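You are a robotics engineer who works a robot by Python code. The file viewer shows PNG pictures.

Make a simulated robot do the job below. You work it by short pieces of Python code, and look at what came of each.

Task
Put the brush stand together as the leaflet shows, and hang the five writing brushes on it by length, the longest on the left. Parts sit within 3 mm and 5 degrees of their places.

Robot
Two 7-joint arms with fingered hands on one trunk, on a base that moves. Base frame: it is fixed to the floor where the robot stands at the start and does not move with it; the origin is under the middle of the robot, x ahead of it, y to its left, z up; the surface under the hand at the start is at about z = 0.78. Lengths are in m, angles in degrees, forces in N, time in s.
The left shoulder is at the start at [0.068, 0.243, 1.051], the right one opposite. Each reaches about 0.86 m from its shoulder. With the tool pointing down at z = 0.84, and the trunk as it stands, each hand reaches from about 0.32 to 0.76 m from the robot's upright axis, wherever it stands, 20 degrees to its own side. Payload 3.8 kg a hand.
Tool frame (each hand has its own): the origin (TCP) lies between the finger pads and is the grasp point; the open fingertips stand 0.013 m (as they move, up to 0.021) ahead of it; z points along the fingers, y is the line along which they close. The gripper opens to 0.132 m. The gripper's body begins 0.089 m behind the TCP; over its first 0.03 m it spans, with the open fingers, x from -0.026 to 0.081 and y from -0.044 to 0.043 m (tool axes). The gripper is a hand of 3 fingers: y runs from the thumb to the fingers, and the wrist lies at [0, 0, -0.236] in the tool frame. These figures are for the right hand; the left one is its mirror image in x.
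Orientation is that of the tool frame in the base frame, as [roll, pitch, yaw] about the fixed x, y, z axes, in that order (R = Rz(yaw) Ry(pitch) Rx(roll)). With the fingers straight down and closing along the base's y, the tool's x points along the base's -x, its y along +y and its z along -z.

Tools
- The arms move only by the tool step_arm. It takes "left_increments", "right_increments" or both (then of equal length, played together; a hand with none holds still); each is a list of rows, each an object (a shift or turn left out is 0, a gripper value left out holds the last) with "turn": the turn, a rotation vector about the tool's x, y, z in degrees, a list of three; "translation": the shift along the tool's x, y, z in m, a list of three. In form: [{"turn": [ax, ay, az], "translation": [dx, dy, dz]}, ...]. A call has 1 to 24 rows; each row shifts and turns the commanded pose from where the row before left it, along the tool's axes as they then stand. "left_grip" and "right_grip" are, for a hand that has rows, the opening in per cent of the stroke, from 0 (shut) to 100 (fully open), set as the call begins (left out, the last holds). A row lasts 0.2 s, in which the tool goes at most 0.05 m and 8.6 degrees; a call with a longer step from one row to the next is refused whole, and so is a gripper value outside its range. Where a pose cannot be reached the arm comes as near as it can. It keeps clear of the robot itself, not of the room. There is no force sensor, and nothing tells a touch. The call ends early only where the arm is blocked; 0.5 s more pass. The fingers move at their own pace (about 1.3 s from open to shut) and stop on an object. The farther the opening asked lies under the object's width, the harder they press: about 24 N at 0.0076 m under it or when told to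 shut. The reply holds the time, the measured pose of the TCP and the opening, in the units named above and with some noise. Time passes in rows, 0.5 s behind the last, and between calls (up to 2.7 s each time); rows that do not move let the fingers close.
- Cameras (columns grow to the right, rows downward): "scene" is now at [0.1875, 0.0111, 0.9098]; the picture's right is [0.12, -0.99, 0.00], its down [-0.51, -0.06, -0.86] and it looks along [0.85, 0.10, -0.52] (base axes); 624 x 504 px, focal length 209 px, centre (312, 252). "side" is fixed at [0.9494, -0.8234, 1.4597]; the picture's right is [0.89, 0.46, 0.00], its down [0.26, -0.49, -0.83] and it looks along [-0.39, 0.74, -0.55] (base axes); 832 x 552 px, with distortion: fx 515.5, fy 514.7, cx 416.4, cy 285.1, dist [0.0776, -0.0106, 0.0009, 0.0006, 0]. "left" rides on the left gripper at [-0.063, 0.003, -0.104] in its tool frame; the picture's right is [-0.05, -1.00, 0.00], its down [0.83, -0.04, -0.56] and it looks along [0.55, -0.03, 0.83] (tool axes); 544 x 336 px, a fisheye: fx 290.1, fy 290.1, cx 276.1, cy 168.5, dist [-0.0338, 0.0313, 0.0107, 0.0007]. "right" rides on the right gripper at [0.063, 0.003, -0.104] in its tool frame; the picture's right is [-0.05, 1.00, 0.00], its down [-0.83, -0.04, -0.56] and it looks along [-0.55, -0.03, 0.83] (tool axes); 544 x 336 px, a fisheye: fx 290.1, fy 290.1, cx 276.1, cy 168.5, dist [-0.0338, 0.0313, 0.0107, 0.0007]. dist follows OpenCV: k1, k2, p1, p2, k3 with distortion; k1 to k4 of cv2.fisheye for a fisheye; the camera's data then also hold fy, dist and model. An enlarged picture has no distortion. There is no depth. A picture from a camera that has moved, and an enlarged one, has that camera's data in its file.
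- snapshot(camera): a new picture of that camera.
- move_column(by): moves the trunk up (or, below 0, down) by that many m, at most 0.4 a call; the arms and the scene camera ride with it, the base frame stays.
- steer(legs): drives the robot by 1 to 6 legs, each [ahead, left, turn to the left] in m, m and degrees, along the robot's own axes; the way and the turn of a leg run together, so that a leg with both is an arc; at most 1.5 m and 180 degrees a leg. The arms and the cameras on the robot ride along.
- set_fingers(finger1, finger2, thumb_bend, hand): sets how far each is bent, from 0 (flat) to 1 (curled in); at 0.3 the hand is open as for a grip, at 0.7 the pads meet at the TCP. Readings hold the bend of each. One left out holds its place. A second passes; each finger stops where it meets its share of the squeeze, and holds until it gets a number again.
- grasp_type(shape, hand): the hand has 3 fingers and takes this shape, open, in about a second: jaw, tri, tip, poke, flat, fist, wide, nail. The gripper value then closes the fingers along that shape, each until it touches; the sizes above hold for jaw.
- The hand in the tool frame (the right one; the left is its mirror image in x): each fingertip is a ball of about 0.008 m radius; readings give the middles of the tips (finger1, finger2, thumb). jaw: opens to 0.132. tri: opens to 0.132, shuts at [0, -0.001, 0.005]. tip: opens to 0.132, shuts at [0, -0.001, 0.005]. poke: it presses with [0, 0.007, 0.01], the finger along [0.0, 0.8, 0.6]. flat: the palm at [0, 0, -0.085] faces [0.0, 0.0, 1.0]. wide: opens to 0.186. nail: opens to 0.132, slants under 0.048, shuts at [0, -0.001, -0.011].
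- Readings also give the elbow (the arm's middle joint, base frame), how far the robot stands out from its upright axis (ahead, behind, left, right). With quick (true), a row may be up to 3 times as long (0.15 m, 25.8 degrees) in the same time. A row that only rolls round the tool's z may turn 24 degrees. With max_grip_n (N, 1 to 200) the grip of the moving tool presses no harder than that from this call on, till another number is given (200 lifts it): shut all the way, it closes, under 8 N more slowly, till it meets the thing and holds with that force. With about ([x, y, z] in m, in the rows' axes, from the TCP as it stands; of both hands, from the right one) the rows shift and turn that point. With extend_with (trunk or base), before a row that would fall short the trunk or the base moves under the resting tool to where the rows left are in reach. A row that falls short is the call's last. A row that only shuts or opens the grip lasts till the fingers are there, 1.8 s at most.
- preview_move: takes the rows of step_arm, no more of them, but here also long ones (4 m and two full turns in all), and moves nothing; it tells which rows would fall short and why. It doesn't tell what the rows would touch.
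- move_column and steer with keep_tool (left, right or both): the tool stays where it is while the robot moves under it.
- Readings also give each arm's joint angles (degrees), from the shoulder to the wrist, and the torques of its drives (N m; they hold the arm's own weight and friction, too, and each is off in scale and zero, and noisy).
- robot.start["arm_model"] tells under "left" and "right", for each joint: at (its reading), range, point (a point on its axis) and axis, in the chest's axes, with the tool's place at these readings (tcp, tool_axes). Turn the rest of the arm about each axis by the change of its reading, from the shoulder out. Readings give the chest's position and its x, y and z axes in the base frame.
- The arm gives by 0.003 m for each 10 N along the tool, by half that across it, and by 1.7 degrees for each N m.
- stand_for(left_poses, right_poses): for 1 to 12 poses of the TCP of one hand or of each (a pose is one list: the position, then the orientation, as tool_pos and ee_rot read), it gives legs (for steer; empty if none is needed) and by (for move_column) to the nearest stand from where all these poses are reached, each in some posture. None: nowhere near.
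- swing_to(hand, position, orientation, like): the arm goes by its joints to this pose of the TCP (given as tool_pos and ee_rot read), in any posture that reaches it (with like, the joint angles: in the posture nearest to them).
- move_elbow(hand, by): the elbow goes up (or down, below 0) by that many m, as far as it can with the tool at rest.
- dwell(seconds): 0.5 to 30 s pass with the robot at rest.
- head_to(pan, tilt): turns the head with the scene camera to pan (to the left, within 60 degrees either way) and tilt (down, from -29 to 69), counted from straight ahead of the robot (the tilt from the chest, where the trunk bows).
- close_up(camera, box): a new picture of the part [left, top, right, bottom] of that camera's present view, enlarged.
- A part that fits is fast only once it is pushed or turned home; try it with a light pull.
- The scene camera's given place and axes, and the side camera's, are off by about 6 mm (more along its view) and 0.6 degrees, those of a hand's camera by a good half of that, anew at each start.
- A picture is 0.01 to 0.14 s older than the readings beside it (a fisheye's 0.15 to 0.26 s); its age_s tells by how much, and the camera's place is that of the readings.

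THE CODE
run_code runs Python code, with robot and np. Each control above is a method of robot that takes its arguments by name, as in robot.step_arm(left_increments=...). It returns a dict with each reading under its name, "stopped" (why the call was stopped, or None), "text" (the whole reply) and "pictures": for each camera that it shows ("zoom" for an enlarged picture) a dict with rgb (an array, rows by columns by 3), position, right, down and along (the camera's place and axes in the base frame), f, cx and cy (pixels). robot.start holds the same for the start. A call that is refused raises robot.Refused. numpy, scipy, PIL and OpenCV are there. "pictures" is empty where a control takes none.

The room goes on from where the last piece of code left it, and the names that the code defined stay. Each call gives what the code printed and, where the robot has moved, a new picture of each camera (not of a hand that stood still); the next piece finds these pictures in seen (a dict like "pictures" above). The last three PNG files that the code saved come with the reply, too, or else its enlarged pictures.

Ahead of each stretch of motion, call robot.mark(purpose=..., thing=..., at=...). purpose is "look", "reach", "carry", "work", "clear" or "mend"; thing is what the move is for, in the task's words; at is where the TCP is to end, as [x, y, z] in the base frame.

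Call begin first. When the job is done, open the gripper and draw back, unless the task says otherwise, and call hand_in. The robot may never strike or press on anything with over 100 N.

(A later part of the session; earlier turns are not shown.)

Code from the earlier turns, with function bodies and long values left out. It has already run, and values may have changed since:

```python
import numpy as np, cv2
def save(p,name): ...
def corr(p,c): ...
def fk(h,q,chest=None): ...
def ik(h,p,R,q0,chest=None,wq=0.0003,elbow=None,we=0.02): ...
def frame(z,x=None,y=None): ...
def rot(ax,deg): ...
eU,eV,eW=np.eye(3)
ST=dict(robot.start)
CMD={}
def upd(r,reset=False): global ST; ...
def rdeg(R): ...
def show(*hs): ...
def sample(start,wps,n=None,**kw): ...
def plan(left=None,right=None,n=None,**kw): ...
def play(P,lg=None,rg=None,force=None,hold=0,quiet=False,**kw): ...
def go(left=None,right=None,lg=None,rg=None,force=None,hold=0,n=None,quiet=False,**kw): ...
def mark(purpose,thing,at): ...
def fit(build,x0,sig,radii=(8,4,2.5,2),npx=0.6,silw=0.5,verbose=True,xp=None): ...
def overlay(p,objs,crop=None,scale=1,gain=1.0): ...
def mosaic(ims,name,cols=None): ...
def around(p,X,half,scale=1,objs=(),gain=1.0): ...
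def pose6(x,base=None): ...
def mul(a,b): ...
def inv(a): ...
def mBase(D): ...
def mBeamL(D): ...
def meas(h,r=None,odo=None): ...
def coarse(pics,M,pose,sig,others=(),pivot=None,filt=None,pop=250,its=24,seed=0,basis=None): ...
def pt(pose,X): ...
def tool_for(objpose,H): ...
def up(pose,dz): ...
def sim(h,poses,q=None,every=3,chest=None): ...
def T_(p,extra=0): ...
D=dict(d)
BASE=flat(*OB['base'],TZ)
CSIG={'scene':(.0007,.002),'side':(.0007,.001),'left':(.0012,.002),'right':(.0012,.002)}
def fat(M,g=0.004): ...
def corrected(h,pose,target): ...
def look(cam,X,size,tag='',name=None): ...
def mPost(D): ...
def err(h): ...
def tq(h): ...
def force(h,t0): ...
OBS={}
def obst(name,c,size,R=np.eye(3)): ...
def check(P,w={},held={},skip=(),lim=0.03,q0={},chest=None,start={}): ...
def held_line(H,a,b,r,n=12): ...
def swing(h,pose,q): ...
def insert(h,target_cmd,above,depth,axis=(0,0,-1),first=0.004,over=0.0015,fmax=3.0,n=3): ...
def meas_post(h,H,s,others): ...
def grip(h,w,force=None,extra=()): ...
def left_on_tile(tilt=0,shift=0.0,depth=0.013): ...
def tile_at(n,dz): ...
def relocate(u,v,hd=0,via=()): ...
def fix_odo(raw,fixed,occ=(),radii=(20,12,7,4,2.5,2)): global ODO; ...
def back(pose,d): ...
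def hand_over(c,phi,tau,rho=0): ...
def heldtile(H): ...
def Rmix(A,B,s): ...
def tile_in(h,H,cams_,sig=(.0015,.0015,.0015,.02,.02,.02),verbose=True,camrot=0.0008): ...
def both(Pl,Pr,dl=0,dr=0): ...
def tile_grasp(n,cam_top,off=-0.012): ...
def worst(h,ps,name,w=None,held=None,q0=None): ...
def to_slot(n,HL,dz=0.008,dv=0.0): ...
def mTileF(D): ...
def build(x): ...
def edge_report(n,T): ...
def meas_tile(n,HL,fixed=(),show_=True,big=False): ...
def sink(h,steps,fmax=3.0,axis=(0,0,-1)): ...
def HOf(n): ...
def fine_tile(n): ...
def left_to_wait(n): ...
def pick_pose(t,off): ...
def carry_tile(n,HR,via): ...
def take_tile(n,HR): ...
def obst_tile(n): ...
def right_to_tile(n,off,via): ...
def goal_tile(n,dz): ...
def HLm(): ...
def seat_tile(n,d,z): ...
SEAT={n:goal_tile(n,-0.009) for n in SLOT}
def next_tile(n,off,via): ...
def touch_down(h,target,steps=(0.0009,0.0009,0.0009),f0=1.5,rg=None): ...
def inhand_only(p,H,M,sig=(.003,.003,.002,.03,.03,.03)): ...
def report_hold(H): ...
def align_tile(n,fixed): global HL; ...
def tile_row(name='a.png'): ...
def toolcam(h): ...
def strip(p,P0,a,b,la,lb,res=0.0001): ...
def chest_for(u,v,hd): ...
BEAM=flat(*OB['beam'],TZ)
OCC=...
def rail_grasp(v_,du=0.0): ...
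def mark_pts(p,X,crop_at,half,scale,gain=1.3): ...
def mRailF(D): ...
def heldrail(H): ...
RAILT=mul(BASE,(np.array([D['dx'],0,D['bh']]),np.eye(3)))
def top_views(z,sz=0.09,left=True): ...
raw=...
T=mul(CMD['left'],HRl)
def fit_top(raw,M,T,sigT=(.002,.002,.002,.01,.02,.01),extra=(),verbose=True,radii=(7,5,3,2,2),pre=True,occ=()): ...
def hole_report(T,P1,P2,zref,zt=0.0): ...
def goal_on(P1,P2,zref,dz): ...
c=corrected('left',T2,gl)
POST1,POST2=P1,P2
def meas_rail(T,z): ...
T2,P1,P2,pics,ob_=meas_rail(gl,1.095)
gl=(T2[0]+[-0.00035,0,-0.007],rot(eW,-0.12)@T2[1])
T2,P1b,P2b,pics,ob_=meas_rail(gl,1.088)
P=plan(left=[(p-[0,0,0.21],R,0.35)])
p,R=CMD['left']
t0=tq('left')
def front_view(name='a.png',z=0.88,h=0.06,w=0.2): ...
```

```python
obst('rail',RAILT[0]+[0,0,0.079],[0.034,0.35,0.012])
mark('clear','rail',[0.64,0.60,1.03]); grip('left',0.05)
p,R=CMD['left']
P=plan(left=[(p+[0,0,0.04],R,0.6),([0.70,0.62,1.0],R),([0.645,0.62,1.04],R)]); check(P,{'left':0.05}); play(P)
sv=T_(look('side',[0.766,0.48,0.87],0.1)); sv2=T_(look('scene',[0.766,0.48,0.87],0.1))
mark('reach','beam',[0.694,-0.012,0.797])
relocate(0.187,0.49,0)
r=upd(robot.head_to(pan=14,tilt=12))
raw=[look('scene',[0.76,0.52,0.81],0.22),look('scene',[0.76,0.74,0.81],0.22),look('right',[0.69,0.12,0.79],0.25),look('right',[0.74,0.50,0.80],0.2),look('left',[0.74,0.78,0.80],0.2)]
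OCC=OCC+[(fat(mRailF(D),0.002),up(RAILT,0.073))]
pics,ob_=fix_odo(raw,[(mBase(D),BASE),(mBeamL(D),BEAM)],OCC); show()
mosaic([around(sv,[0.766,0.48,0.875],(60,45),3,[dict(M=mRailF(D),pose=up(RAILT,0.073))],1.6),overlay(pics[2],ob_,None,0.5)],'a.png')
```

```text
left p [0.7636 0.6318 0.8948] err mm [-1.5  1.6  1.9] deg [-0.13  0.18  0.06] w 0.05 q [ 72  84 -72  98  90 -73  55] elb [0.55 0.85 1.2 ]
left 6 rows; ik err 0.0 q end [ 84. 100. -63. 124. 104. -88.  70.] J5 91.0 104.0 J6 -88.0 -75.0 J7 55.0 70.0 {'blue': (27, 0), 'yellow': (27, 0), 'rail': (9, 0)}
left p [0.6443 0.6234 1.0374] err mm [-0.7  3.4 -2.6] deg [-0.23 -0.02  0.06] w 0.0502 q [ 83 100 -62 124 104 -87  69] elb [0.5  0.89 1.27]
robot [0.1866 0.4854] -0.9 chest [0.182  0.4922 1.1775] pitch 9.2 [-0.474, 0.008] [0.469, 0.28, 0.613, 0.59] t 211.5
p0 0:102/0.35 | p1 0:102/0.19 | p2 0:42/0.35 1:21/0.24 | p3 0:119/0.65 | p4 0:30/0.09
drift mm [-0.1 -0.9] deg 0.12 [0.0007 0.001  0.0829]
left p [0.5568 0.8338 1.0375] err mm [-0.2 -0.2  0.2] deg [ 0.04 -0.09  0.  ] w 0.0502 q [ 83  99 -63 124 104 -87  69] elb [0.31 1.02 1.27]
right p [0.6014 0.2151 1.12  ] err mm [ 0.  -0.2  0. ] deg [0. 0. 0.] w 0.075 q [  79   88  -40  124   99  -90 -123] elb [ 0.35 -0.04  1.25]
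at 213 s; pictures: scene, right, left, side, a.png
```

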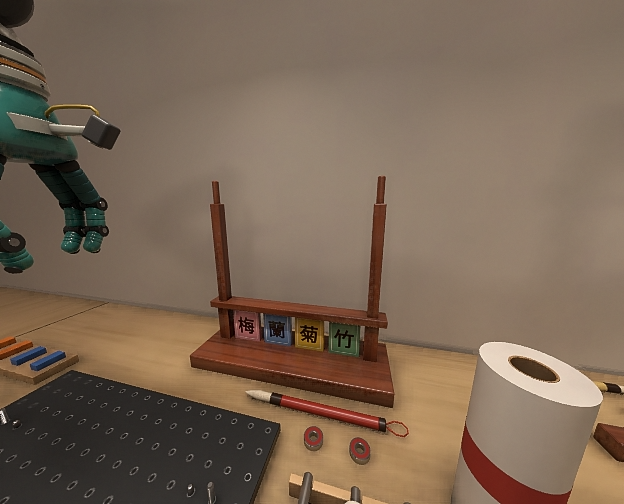

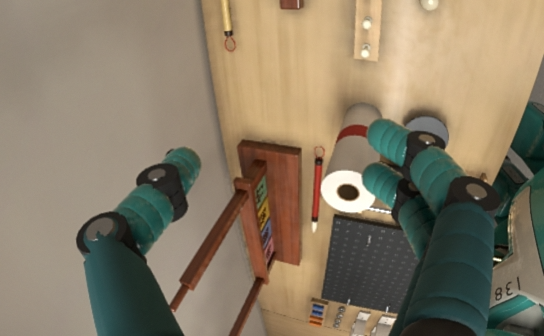

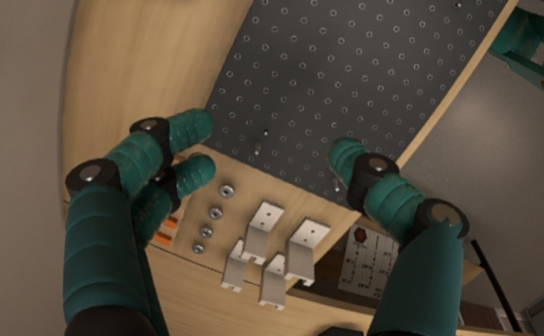

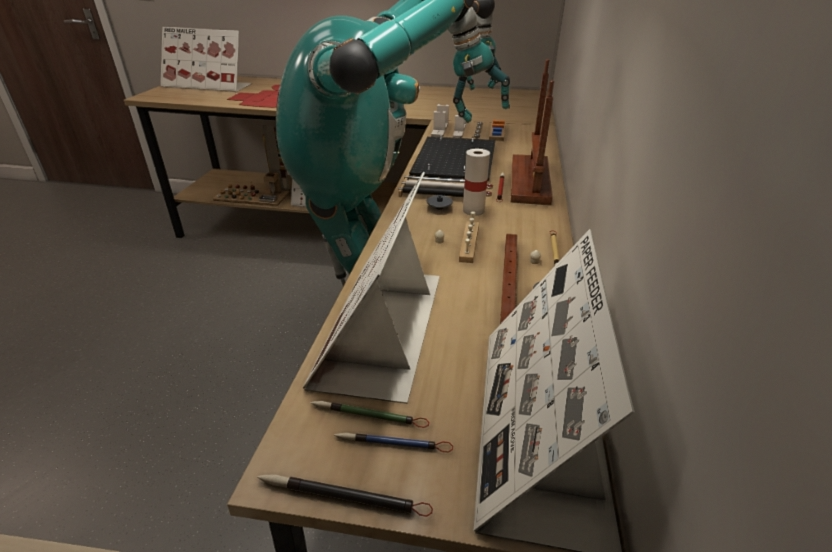

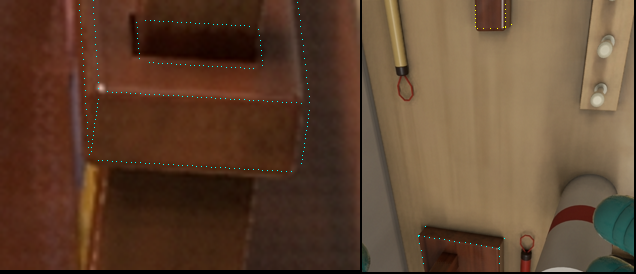

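```python
gB=(pt(BEAM,[0,0,0.0165]),frame(-eW,-BEAM[1][:,1]))
P=plan(right=[([0.68,0.03,1.0],gB[1]),(gB[0]+[0,0,0.05],gB[1],0.7)]); qs=check(P,{'right':0.05}); sim('right',P['right'],every=4)
qs=check({'right':[gB]},{'right':0.05},q0=qs); print(fk('right',qs['right'])[2])
HB=mul(inv(gB),BEAM)
# beam on the posts: its face (local z) toward the robot, local x up
def beam_at(dz): return mul(RAILT,(np.array([D['et']/2,0,D['ul']+D['eh']/2+dz]),frame(-eU,eW)))
tb_=tool_for(beam_at(0.05),HB)
ps=sample(gB,[(gB[0]+[0,0.01,0.10],gB[1]),([0.68,0.15,1.12],Rmix(gB[1],tb_[1],0.3)),([0.69,0.50,1.18],Rmix(gB[1],tb_[1],0.9)),(tb_[0]+[-0.03,0,0.01],tb_[1]),tb_,up(tb_,-0.05)])
def heldbeam(H): return held_line(H,[0,-0.188,0.012],[0,0.188,0.012],0.016,24)
check({'right':ps},{'right':0.03},held={'right':heldbeam(HB)},q0=qs); sim('right',ps,qs['right'],every=5)
```

```text
right 12 rows; ik err 2.4 q end [  64.   73.  -63.   67.   90.  -77. -172.] J5 88.0 99.0 J6 -94.0 -77.0 J7 -172.0 -127.0 {}
r [0.608 0.199 1.109] [  77.   89.  -41.  121.   99.  -90. -127.] 0.0 0.0 elb [ 0.35 -0.04  1.25]
r [0.664 0.068 1.024] [  71.   84.  -49.   92.   95.  -94. -155.] 0.0 0.0 elb [ 0.37 -0.03  1.22]
r [0.688 0.007 0.916] [  64.   76.  -54.   74.   89.  -87. -168.] 0.0 0.0 elb [ 0.39 -0.02  1.17]
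r [ 0.694 -0.012  0.846] [  64.   73.  -63.   67.   90.  -77. -172.] 2.4 0.6 elb [ 0.4  -0.01  1.15]
right 1 rows; ik err 4.9 q end [  62.   70.  -68.   64.   90.  -70. -172.] J5 90.0 90.0 J6 -70.0 -70.0 J7 -172.0 -172.0 {'table': (2, 0), 'leaf1': (12, 0)}
[[ 0.2176  0.2507  1.1815]
 [ 0.4067 -0.0073  1.1314]
 [ 0.6892 -0.005   1.0333]]
right 22 rows; ik err 3.0 q end [101.   9. -88.  87.   2. -97. -75.] J5 2.0 92.0 J6 -110.0 -73.0 J7 -172.0 -75.0 {'table': (17, 0), 'post1': (-21, 20), 'leaf1': (23, 0), 'leaf2': (22, 0), 'post2': (-21, 20)}
r [ 0.694 -0.01   0.818] [  63.   71.  -66.   66.   90.  -73. -172.] 3.0 0.7 elb [ 0.4  -0.01  1.14]
r [0.687 0.079 1.015] [  74.   88.  -57.   99.   91.  -79. -150.] 0.0 0.0 elb [ 0.35 -0.04  1.23]
r [0.683 0.253 1.138] [  87.   80.  -51.  128.   70.  -84. -111.] 0.0 0.0 elb [ 0.4  -0.01  1.25]
r [0.69  0.47  1.174] [ 101.   39.  -71.  128.   23. -109.  -83.] 0.0 0.0 elb [0.53 0.18 1.24]
r [0.762 0.631 1.126] [103.  10. -86.  88.   3. -97. -77.] 0.0 0.0 elb [0.53 0.34 1.19]
r [0.762 0.631 1.104] [101.   9. -88.  87.   2. -97. -75.] 0.0 0.0 elb [0.53 0.34 1.18]
at 213 s; pictures: none, as the robot has not moved
```

```python
gB=(pt(BEAM,[0,0,0.0165]),frame(-eW,BEAM[1][:,1])); HB=mul(inv(gB),BEAM)
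P=plan(right=[([0.66,0.10,1.04],frame(-eW,-eU)),(gB[0]+[0,0,0.14],gB[1])]); qs=check(P,{'right':0.05}); sim('right',P['right'],every=6)
qe,e,a,J=ik('right',*P['right'][-1],qs['right'],wq=0.00005,elbow=fk('right',qs['right'])[2][1]+[0.03,0.03,0.08]); print(qe.round(),J[1])
ps=sample(P['right'][-1],[gB]); q2=check({'right':ps},{'right':0.05},q0={'right':qe})
tb_=tool_for(beam_at(0.05),HB)
ps=sample(gB,[(gB[0]+[0,0.01,0.10],gB[1]),([0.68,0.15,1.12],Rmix(gB[1],tb_[1],0.3)),([0.69,0.50,1.18],Rmix(gB[1],tb_[1],0.9)),(tb_[0]+[-0.03,0,0.01],tb_[1]),tb_])
check({'right':ps},{'right':0.03},held={'right':heldbeam(HB)},q0=q2); sim('right',ps,q2['right'],every=5)
```

```text
right 24 rows; ik err 0.0 q end [ 68.  77. -57.  69.  91. -88.   8.] J5 91.0 98.0 J6 -99.0 -88.0 J7 -120.0 8.0 {}
r [0.604 0.21  1.117] [  79.   88.  -40.  123.   98.  -91. -120.] 0.0 0.0 elb [ 0.35 -0.04  1.25]
r [0.634 0.151 1.075] [ 78.  84. -48. 110.  95. -97. -85.] 0.0 0.0 elb [ 0.37 -0.03  1.24]
r [0.662 0.091 1.03 ] [ 76.  81. -52.  92.  95. -98. -54.] 0.0 0.0 elb [ 0.39 -0.02  1.22]
r [0.681 0.032 0.977] [ 71.  80. -55.  80.  92. -92. -18.] 0.0 0.0 elb [ 0.39 -0.02  1.2 ]
r [ 0.694 -0.012  0.936] [ 68.  77. -57.  69.  91. -88.   8.] 0.0 0.0 elb [ 0.4  -0.02  1.18]
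[ 102.   78. -114.   70.  117.  -69.    3.] [0.4106 0.0022 1.2673]
right 5 rows; ik err 0.0 q end [  85.   68. -113.   61.  120.  -55.   -0.] J5 117.0 120.0 J6 -67.0 -55.0 J7 -0.0 3.0 {'table': (2, 4)}
right 21 rows; ik err 0.0 q end [ 124.   10. -104.   89.   27.  -91.  122.] J5 27.0 119.0 J6 -99.0 -56.0 J7 1.0 124.0 {'table': (17, 0), 'post1': (6, 20), 'leaf2': (22, 0), 'post2': (6, 20)}
r [ 0.694 -0.01   0.818] [  88.   70. -114.   64.  119.  -56.    1.] 0.0 0.0 elb [0.44 0.01 1.21]
r [0.687 0.078 1.014] [ 115.   90. -111.   99.  102.  -63.   28.] 0.0 0.0 elb [ 0.35 -0.02  1.31]
r [0.683 0.251 1.137] [ 128.   86. -102.  129.   74.  -64.   75.] 0.0 0.0 elb [0.36 0.   1.35]
r [0.689 0.468 1.174] [128.  42. -99. 129.  38. -94. 122.] 0.0 0.0 elb [0.49 0.2  1.37]
r [0.762 0.631 1.154] [ 124.   10. -104.   89.   27.  -91.  122.] 0.0 0.0 elb [0.51 0.37 1.3 ]
at 213 s; pictures: none, as the robot has not moved
```

```python
play(P,rg=0.05)
r=upd(robot.move_elbow(hand='right',by=0.07)); show('right')
go(right=[(gB[0]+[0,0,0.045],gB[1],0.7)],hold=1)
raw=[look('right',pt(BEAM,[0,0.0,0.024]),0.06),look('right',pt(BEAM,[0,-0.12,0.02]),0.15),look('right',pt(BEAM,[0,0.03,0.02]),0.12)]
pics=[T_(p) for p in raw]
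mosaic([overlay(pics[1],[dict(M=mBeamL(D),pose=BEAM)],None,0.7,1.3),strip(pics[2],pt(BEAM,[0,0,D['et']]),-BEAM[1][:,0],BEAM[1][:,1],(-0.02,0.02),(-0.012,0.064),0.0002),around(pics[0],pt(BEAM,[0,0,D['et']]),(60,60),3,[],2.2)],'a.png')
```

```text
right p [ 0.6963 -0.0106  0.9361] err mm [ 2.4  1.7 -0.2] deg [-0.   -0.2  -0.04] w 0.0499 q [ 68  76 -56  69  90 -88   8] elb [ 0.39 -0.02  1.18]
right p [ 0.6964 -0.0102  0.9363] err mm [2.5 2.1 0. ] deg [-0.   -0.2   0.26] w 0.0499 q [  94   80 -100   70  110  -73    5] elb [ 0.4  -0.01  1.25]
right p [ 0.6942 -0.0129  0.8389] err mm [ 0.2 -0.6 -2.4] deg [-0.   -0.1   0.26] w 0.0499 q [  84   74 -101   66  111  -62    4] elb [ 0.42 -0.    1.2 ]
at 221 s; pictures: scene, right, side, a.png
```

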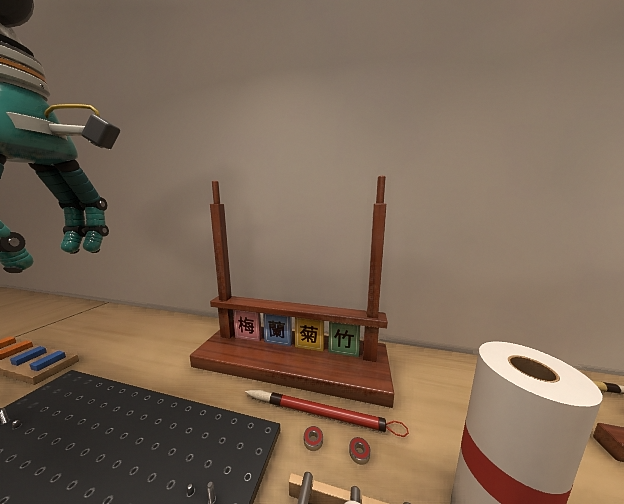

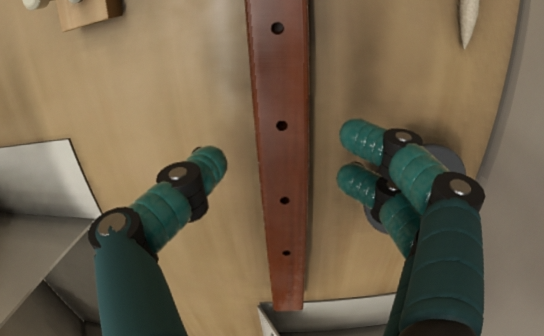

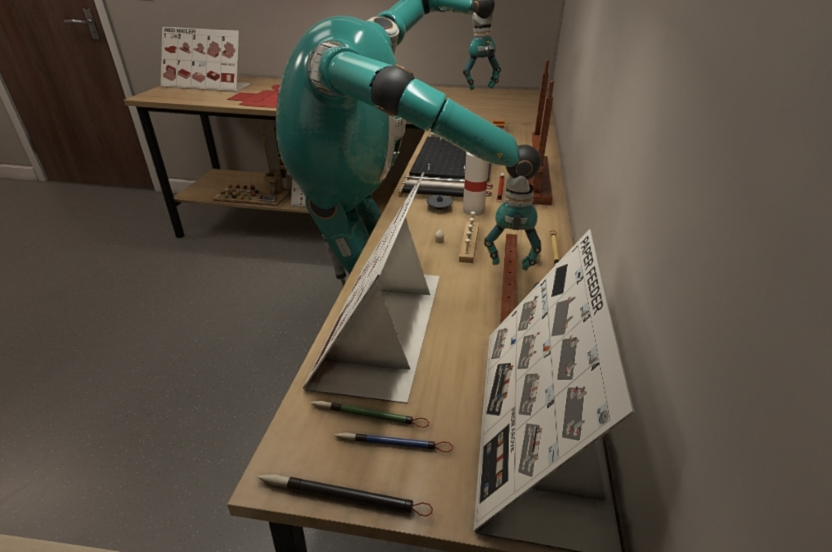

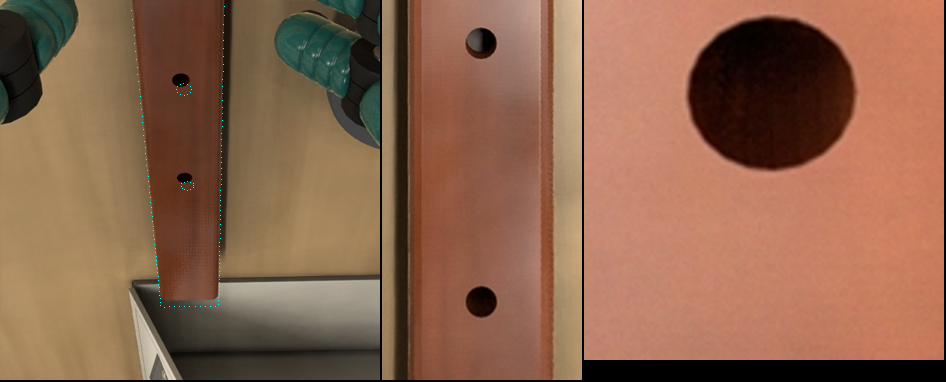

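```python
import inspect
print(meas('right'), CMD['right'])
print(gB)
print(D)
print(OBS.keys() if isinstance(OBS,dict) else OBS)
```

```text
(array([ 0.6942, -0.0129,  0.8389]), array([[ 0.0046,  1.    ,  0.0017],
       [ 1.    , -0.0046, -0.    ],
       [-0.    ,  0.0017, -1.    ]])) (array([ 0.6939, -0.0123,  0.8413]), array([[ 0.0091,  1.    ,  0.    ],
       [ 1.    , -0.0091,  0.    ],
       [ 0.    ,  0.    , -1.    ]]))
(array([ 0.6939, -0.0123,  0.7963]), array([[ 0.0091,  1.    , -0.    ],
       [ 1.    , -0.0091, -0.    ],
       [ 0.    ,  0.    , -1.    ]]))
{'bh': np.float64(0.026278413908725644), 'bw': np.float64(0.12432071096342649), 'bl': np.float64(0.36845657448844393), 'dx': np.float64(0.013541573826502692), 'pp': np.float64(0.30144755428627457), 'mo': np.float64(0.01633810382050077), 'sp': np.float64(0.06833510624232579), 'sw': np.float64(0.009813849010944899), 'sl': np.float64(0.059135361197952166), 'tt': np.float64(0.010243316866482017), 'th': np.float64(0.08108169385752745), 'tw': np.float64(0.05805782247397562), 'rh': np.float64(0.0119694792522327), 'rw': np.float64(0.0338080597220255), 'rl': np.float64(0.34959014574196023), 'ro': np.float64(0.019755361948195483), 'et': np.float64(0.023765569376187182), 'eh': np.float64(0.029640068797706295), 'el': np.float64(0.3981350628939124), 'ez': np.float64(0.0010405412640631874), 'gp': np.float64(0.052315580437462726), 'gr': np.float64(0.0026632831446222064), 'eo': np.float64(0.012680089577220222), 'tl': 0.0187, 'te': 0.0153, 'll': 0.073, 'lw': 0.0238, 'ul': 0.2835, 'uw': 0.0186, 'pl': 0.3255, 'pr': 0.0057, 'b1': np.float64(0.0010933416445553436), 'b2': np.float64(0.00017679777285552174), 'b3': np.float64(0.0009961967813773586), 'tb': 0.0008}
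dict_keys(['wall', 'table', 'roll', 'roll2', 'base', 'post1', 'leaf1', 'leaf2', 'brackets', 'plate', 'pegs', 'post2', 'head', 'belly', 'finA', 'finB', 'disc', 'pink', 'blue', 'post1b', 'post2b', 'yellow', 'green', 'rail'])
at 221 s; pictures: none, as the robot has not moved
```

```python
BEAM=(BEAM[0]+np.array([0,0.003,0]),BEAM[1])
gB=(pt(BEAM,[0,0,0.0165]),frame(-eW,BEAM[1][:,1])); HB=mul(inv(gB),BEAM)
mark('reach','beam',gB[0])
t0=tq('right')
go(right=[(gB[0],gB[1],0.35)],hold=1); print(force('right',t0))
grip('right',0.018,force=24,extra=[0,0,0])
print(ST['right_gripper_width'], force('right',t0))
pr=look('right',BEAM[0]+[0,0,0.02],0.25); mosaic([pr['rgb']],'a.png')
```

```text
right p [ 0.6948 -0.0118  0.7967] err mm [ 0.8 -2.5  0.4] deg [-0.   -0.2   0.26] w 0.0499 q [  79   70 -100   62  111  -59    3] elb [0.43 0.01 1.18]
[-0.2 -0.  -0.6]
right p [ 0.6947 -0.0117  0.7963] err mm [ 0.7 -2.4  0. ] deg [-0.   -0.2   0.26] w 0.0272 q [  79   70 -100   62  111  -59    3] elb [0.43 0.01 1.18]
0.0272 [-0.1 -0.3  1.5]
at 224 s; pictures: scene, right, side, a.png
```

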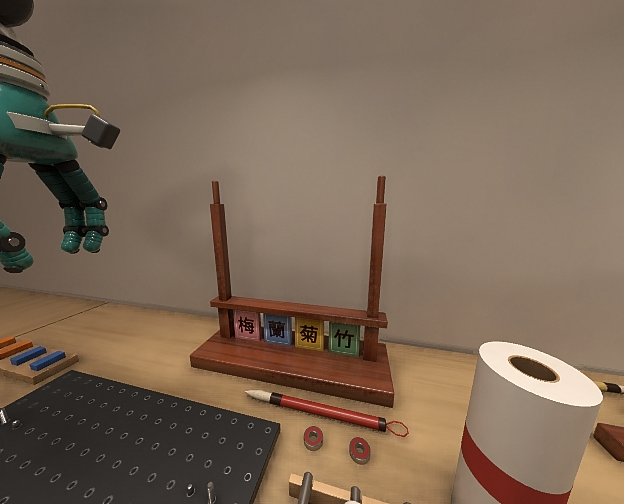

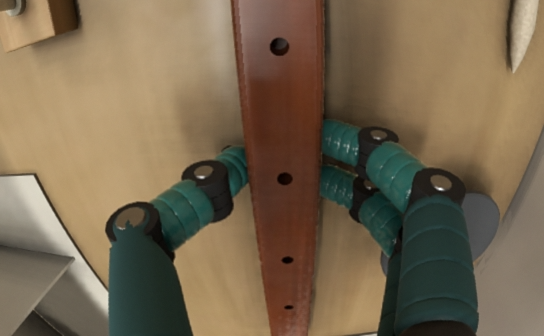

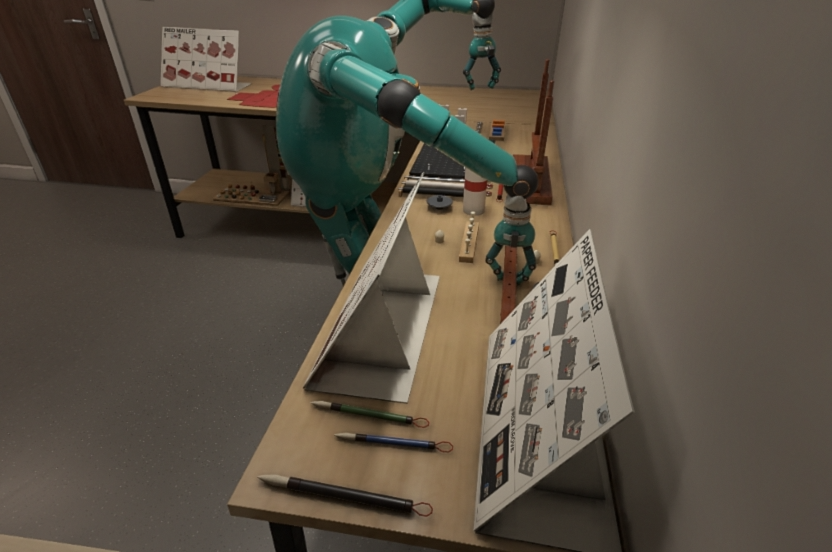

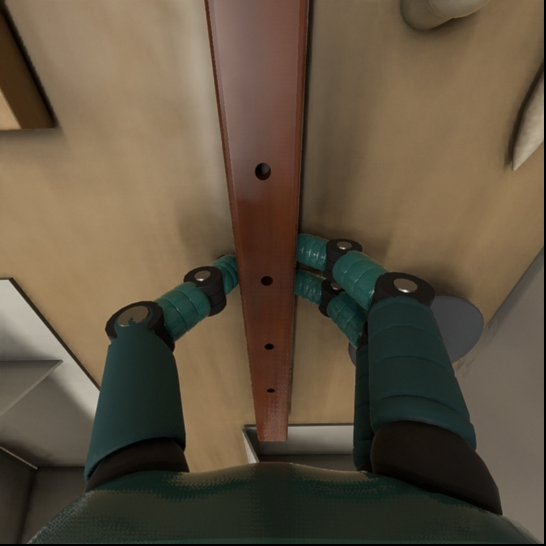

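```python
tb_=tool_for(beam_at(0.052),HB)
wps=[(gB[0]+[0,0.0,0.02],gB[1],0.4),(gB[0]+[0,0.01,0.10],gB[1]),(np.array([0.68,0.15,1.12]),Rmix(gB[1],tb_[1],0.3)),(np.array([0.69,0.50,1.185]),Rmix(gB[1],tb_[1],0.9)),(tb_[0]+[-0.03,0,0.012],tb_[1]),(tb_[0],tb_[1],0.4)]
P=plan(right=wps)
print(tb_, len(P['right']))
check(P,{'right':0.028},held={'right':heldbeam(HB)})
print(meas('left')[0])
```

```text
(array([0.7618, 0.6307, 1.1564]), array([[-0.0001,  0.    ,  1.    ],
       [ 1.    , -0.    ,  0.0001],
       [ 0.    ,  1.    ,  0.    ]])) 23
right 23 rows; ik err 0.0 q end [119.  11. -97.  89.  20. -94. 116.] J5 20.0 111.0 J6 -103.0 -60.0 J7 3.0 116.0 {'table': (4, 0), 'post1': (8, 22), 'leaf2': (24, 1), 'post2': (8, 22)}
[0.5569 0.8337 1.0376]
at 224 s; pictures: none, as the robot has not moved
```

```python
mark('carry','beam',tb_[0])
play(P,hold=2)
raw=top_views(1.14,0.10)
mosaic([p['rgb'] for p in raw],'a.png',cols=2)
```

```text
right p [0.761  0.6315 1.1571] err mm [-0.8  0.8  0.7] deg [ 0.2  -0.1  -0.07] w 0.0271 q [120  11 -98  89  22 -94 117] elb [0.51 0.36 1.28]
at 230 s; pictures: scene, right, side, a.png
```

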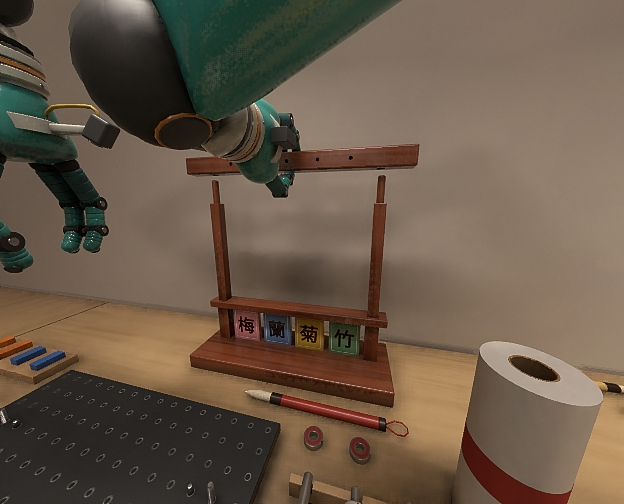

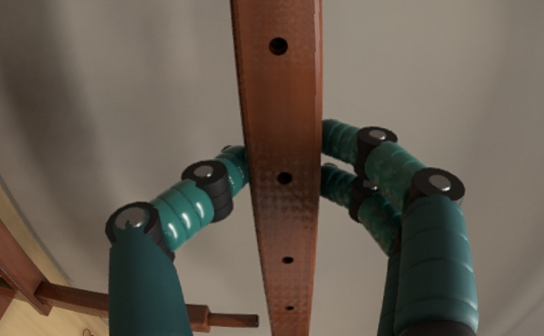

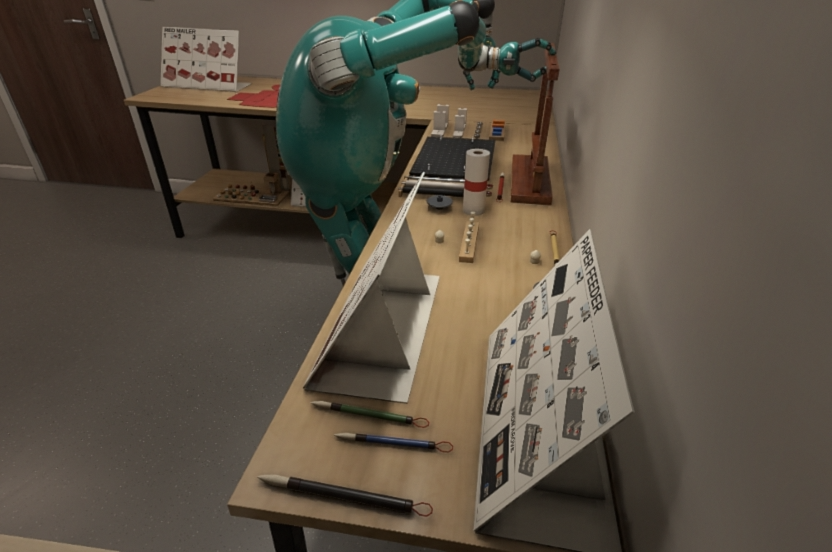

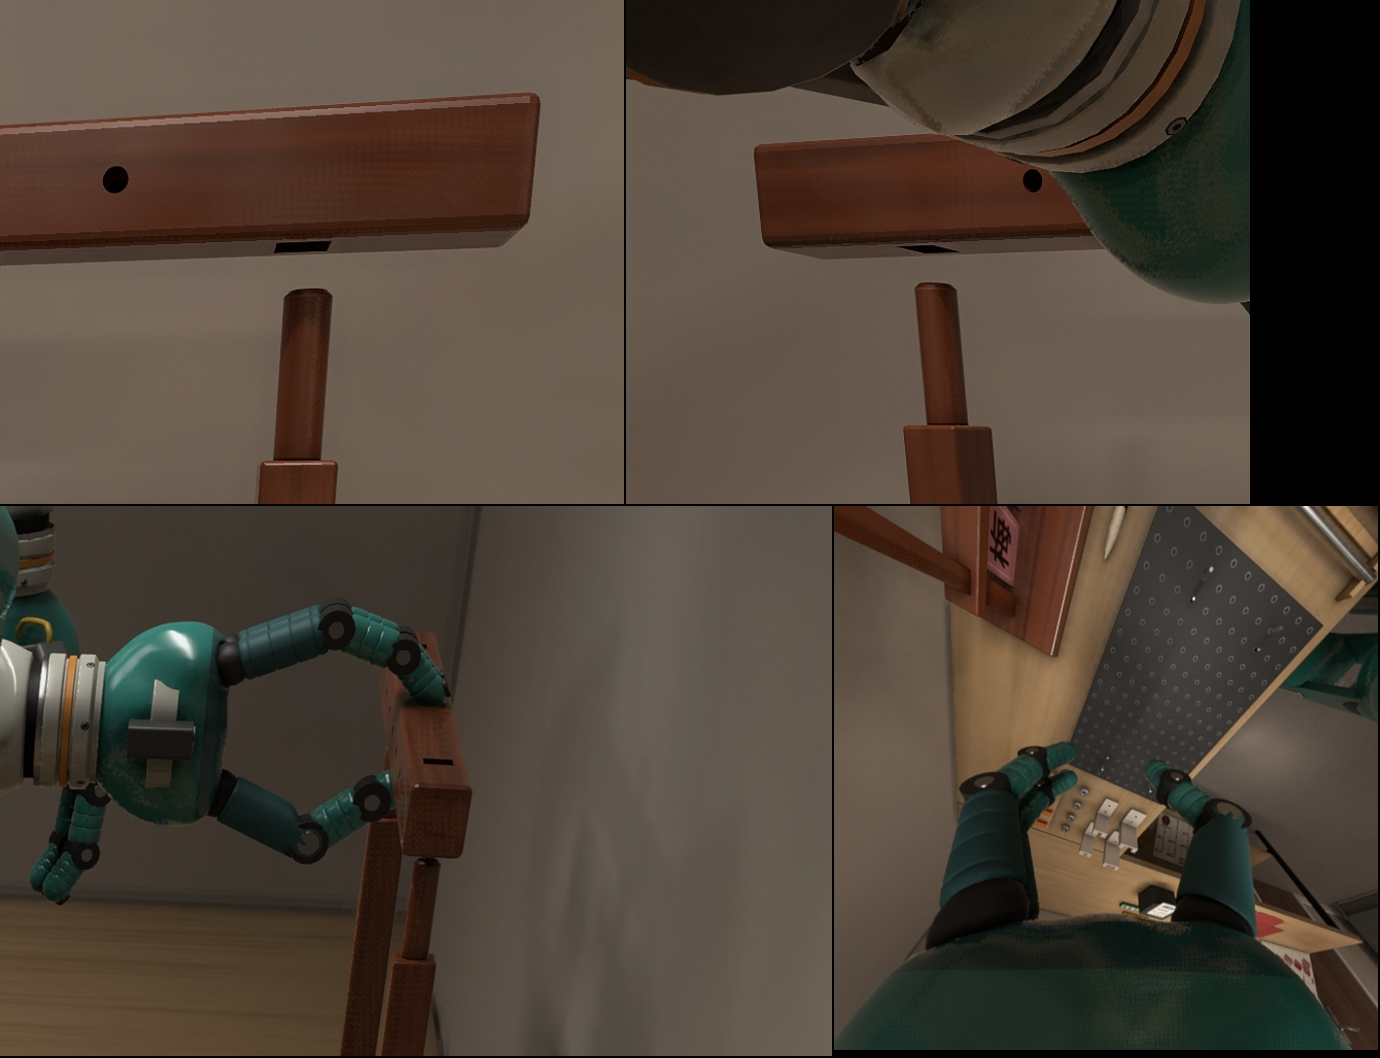

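```python
rr=look('right',[0.766,0.781,1.13],0.12)
rawB=raw[:3]+[rr]
Tn=mul(meas('right'),HB)
MBm=mBeamL(D)
(Tb,P1,P2),pics,ob_=fit_top(rawB,MBm,Tn,sigT=(.002,.003,.002,.02,.02,.02),occ=[(mRailF(D),mul(RAILT,(np.array([0,0,D['ll']]),np.eye(3))))])
for s,Pp in ((-1,P1),(1,P2)):
    d=pt(Tb,[-D['eh']/2,s*D['pp']/2,D['et']/2])-pt(Pp,[0,0,D['pl']]); print((d*1000).round(2))
print(Tb[1].round(3))
ims=[around(p,X,0.035,1,[(o['M'],o['pose']) for o in ob_[:3]],1.6) for p,X in zip(pics,[[0.766,0.48,1.14],[0.766,0.781,1.14],[0.766,0.48,1.14],[0.766,0.781,1.14]])]
mosaic(ims,'a.png',cols=2)
```

```text
p0 0:115/0.17 1:75/0.43 | p1 0:133/0.44 2:84/0.41 | p2 0:128/0.42 1:82/0.71 2:69/0.21 | p3 0:213/0.25 1:115/0.33 3:2/0.44
[-2.06  1.29 10.53]
[ 0.96  1.87 10.57]
[[-0.004  0.011 -1.   ]
 [-0.002  1.     0.011]
 [ 1.     0.002 -0.004]]
Traceback (most recent call last):
  File "code121", line 9, in <module>
    ims=[around(p,X,0.035,1,[(o['M'],o['pose']) for o in ob_[:3]],1.6) for p,X in zip(pics,[[0.766,0.48,1.14],[0.766,0.781,1.14],[0.766,0.48,1.14],[0.766,0.781,1.14]])]
         ~~~~~~^^^^^^^^^^^^^^^^^^^^^^^^^^^^^^^^^^^^^^^^^^^^^^^^^^^^^^^
AttributeError: 'tuple' object has no attribute 'get'
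at 230 s; pictures: none, as the robot has not moved
```

```python
ims=[around(p,np.array(X),0.035,1,ob_[:3],1.6) for p,X in zip(pics,[[0.766,0.48,1.14],[0.766,0.781,1.14],[0.766,0.48,1.14],[0.766,0.781,1.14]])]
print([i.shape for i in ims])
mosaic(ims,'a.png',cols=2)
print(P1[0],P2[0],rdeg(P1[1]),rdeg(P2[1]),Tb[0],Tn[0],Tn[1].round(3))
```

```text
Traceback (most recent call last):
  File "code122", line 2, in <module>
    print([i.shape for i in ims])
           ^^^^^^^
AttributeError: 'Image' object has no attribute 'shape'. Did you mean: 'save'?
at 230 s; pictures: none, as the robot has not moved
```

```python
mosaic(ims,'a.png',cols=2)
print(P1[0],P2[0],rdeg(P1[1]),rdeg(P2[1]),Tb[0],Tn[0],Tn[1].round(3))
```

```text
[0.7654 0.481  0.8055] [0.7658 0.7814 0.8061] [ 0.0323 -0.0349 -0.3973] [-0.0435 -0.0507 -2.9714] [0.7766 0.6326 1.1567] [0.7775 0.6315 1.1571] [[-0.002  0.001 -1.   ]
 [-0.003  1.     0.001]
 [ 1.     0.003 -0.002]]
at 230 s; pictures: none, as the robot has not moved
```

```python
import os
print(os.getcwd(), [ (f,os.path.getmtime(f)) for f in ['a.png','t.png']], [i.size for i in ims])
mosaic([np.array(i) for i in ims],'b.png',cols=2)
```

```text
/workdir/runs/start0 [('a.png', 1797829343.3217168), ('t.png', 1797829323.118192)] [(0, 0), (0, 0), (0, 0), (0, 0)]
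at 230 s; pictures: none, as the robot has not moved
```

```python
ims=[around(p,np.array(X),130,2,ob_[:3],1.6) for p,X in zip(pics,[[0.766,0.48,1.14],[0.766,0.781,1.14],[0.766,0.48,1.14],[0.766,0.781,1.14]])]
mosaic(ims,'b.png',cols=2)
```

```text
at 230 s; pictures: b.png
```

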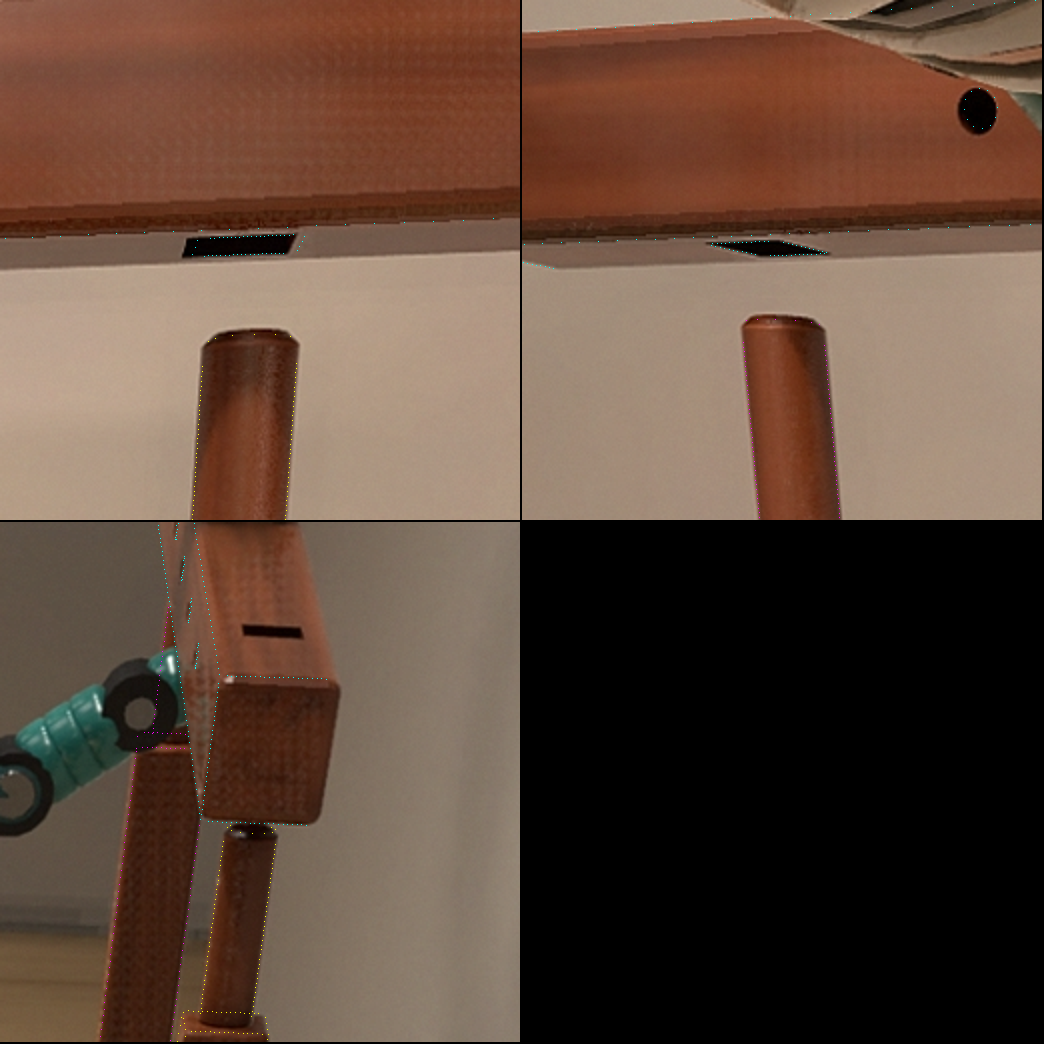

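```python
def beam_goal(P1,P2,dz):
    a=pt(P1,[0,0,D['pl']]); b=pt(P2,[0,0,D['pl']]); y=(b-a)/np.linalg.norm(b-a); x=eW-y*(y@eW); x/=np.linalg.norm(x); z=np.cross(x,y); R=np.c_[x,y,z]
    return ((a+b)/2+x*(D['eh']/2+dz)-z*D['et']/2,R)
G=beam_goal(P1,P2,0.003)
cmd=mul(mul(G,inv(Tb)),CMD['right']); print(cmd[0]-CMD['right'][0])
go(right=[(cmd[0],cmd[1],0.2)],hold=1)
rawB=top_views(1.135,0.10,left=False)+[look('right',[0.766,0.781,1.13],0.12)]
OCR=[(mRailF(D),mul(RAILT,(np.array([0,0,D['ll']]),np.eye(3))))]
(Tb,P1,P2),pics,ob_=fit_top(rawB,MBm,G,sigT=(.001,.001,.001,.01,.01,.01),occ=OCR,pre=False)
for s,Pp in ((-1,P1),(1,P2)):
    d=pt(Tb,[-D['eh']/2,s*D['pp']/2,D['et']/2])-pt(Pp,[0,0,D['pl']]); print((d*1000).round(2))
print(Tb[1].round(3))
ims=[around(p,np.array(X),130,2,(),1.6) for p,X in zip(pics,[[0.766,0.48,1.135],[0.766,0.781,1.135],[0.766,0.48,1.14],[0.766,0.781,1.135]])]
ims[3]=rawB[3]['rgb']
mosaic(ims,'a.png',cols=2)
```

```text
[ 0.0006 -0.0016 -0.0075]
right p [0.76   0.6316 1.1487] err mm [-2.3  2.5 -0.1] deg [ 0.21 -0.11 -0.04] w 0.0271 q [119  11 -99  89  21 -94 118] elb [0.52 0.36 1.28]
p0 0:116/0.22 1:86/0.91 | p1 0:123/0.60 2:92/0.40 | p2 0:122/0.42 1:80/0.60 2:61/0.16 | p3 0:210/0.22 1:101/0.33
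[-1.33  0.03  2.1 ]
[-1.06  0.42  2.26]
[[-0.001  0.002 -1.   ]
 [-0.002  1.     0.002]
 [ 1.     0.002 -0.001]]
at 230 s; pictures: scene, right, side, a.png
```

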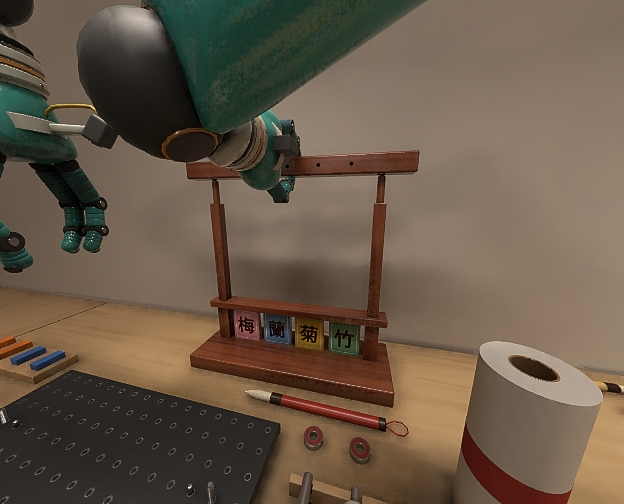

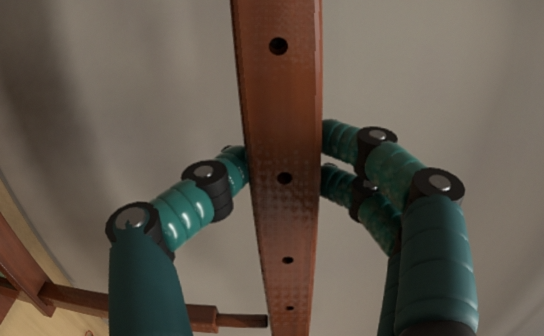

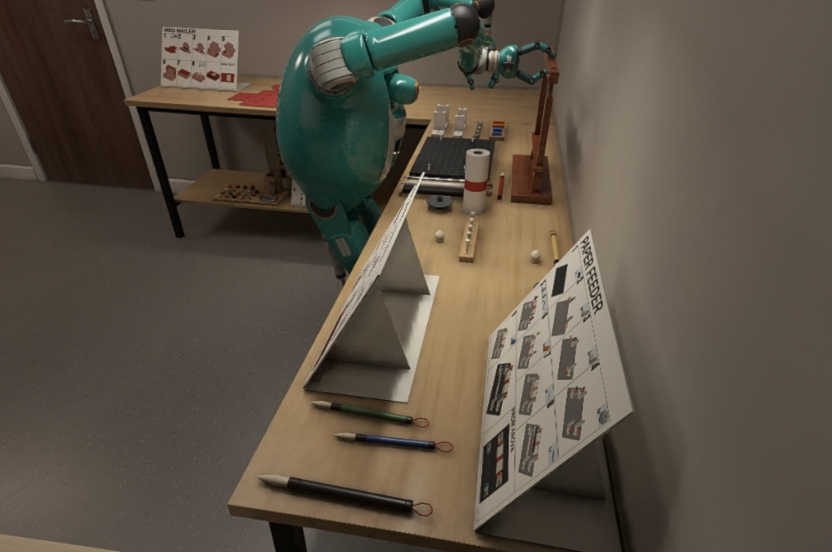

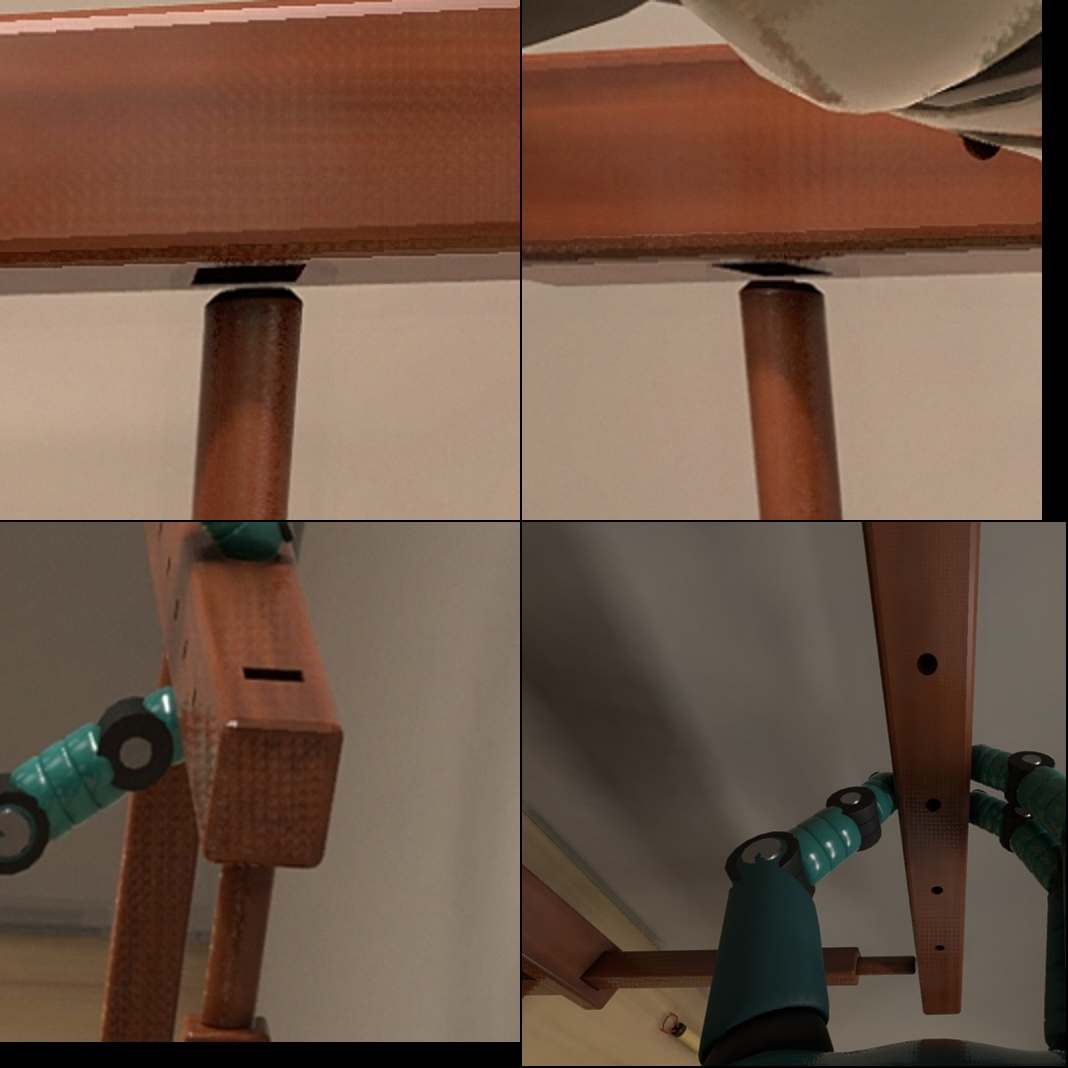

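```python
t0=tq('right'); p,R=CMD['right']; p=p+[0.0011,-0.0002,0]
go(right=[(p+[0,0,-0.0005],R,0.1),(p+[0,0,-0.0075],R,0.1)],blend=0.1,quiet=True); f=force('right',t0); print(f,err('right'))
if f[2]>-3:
    go(right=[(p+[0,0,-0.0022-0.040],R,0.25)],quiet=True); f=force('right',t0); print(f,err('right'))
raw2=top_views(1.10,0.10,left=False)
mosaic([around(T_(q),np.array(X),200,1,(),1.6) for q,X in zip(raw2,[[0.766,0.48,1.10],[0.766,0.781,1.10],[0.766,0.48,1.10]])],'a.png',cols=3)
```

```text
[ 0.  -0.1  0.2] [-0.1901  2.3704 -0.9123]
[-0.7 -0.3 -0.1] [0.9879 1.1448 0.7877]
at 233 s; pictures: scene, right, side, a.png
```

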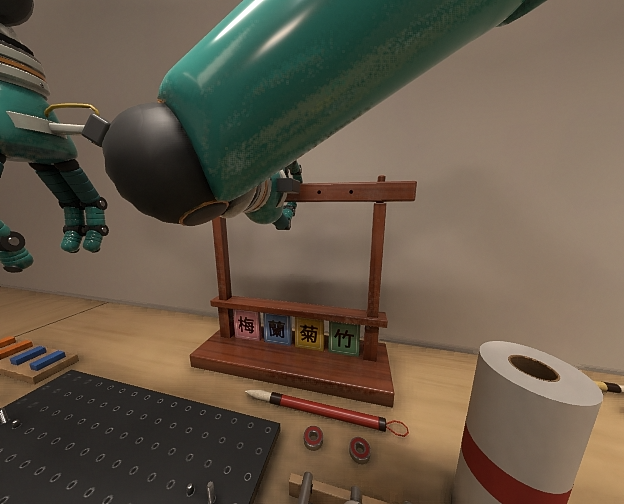

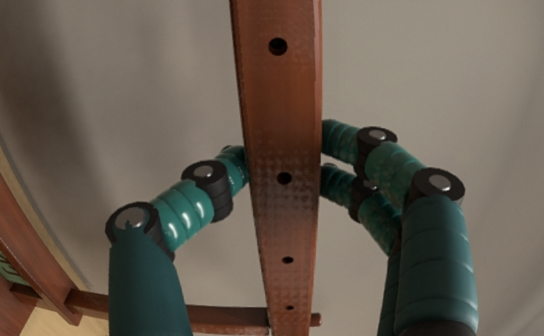

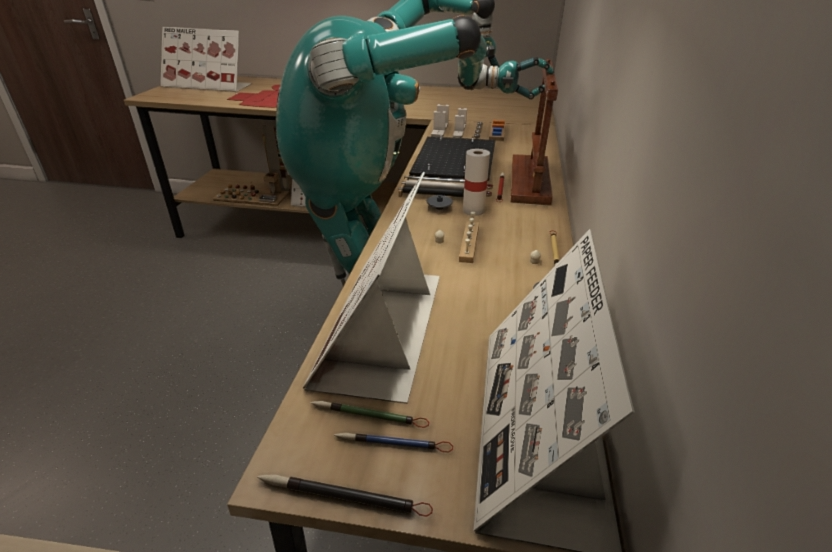

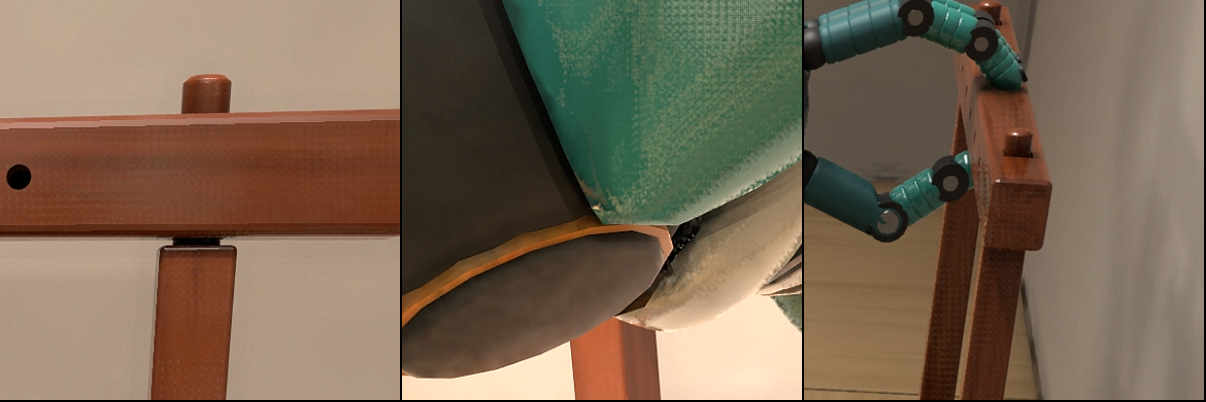

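```python
sink('right',[0.003,0.0008,0.0008],fmax=1.5)
raw2=[look('scene',[0.766,0.48,1.10],0.1),look('side',[0.766,0.6,1.10],0.14),look('right',[0.766,0.781,1.10],0.1)]
mosaic([around(T_(q),np.array(X),150,1,(),1.6) for q,X in zip(raw2[:2],[[0.766,0.48,1.10],[0.766,0.48,1.10]])]+[raw2[2]['rgb']],'a.png',cols=3)
```

```text
down 3.0 force [-0.3 -0.6 -5.4]
at 234 s; pictures: scene, side, a.png
```

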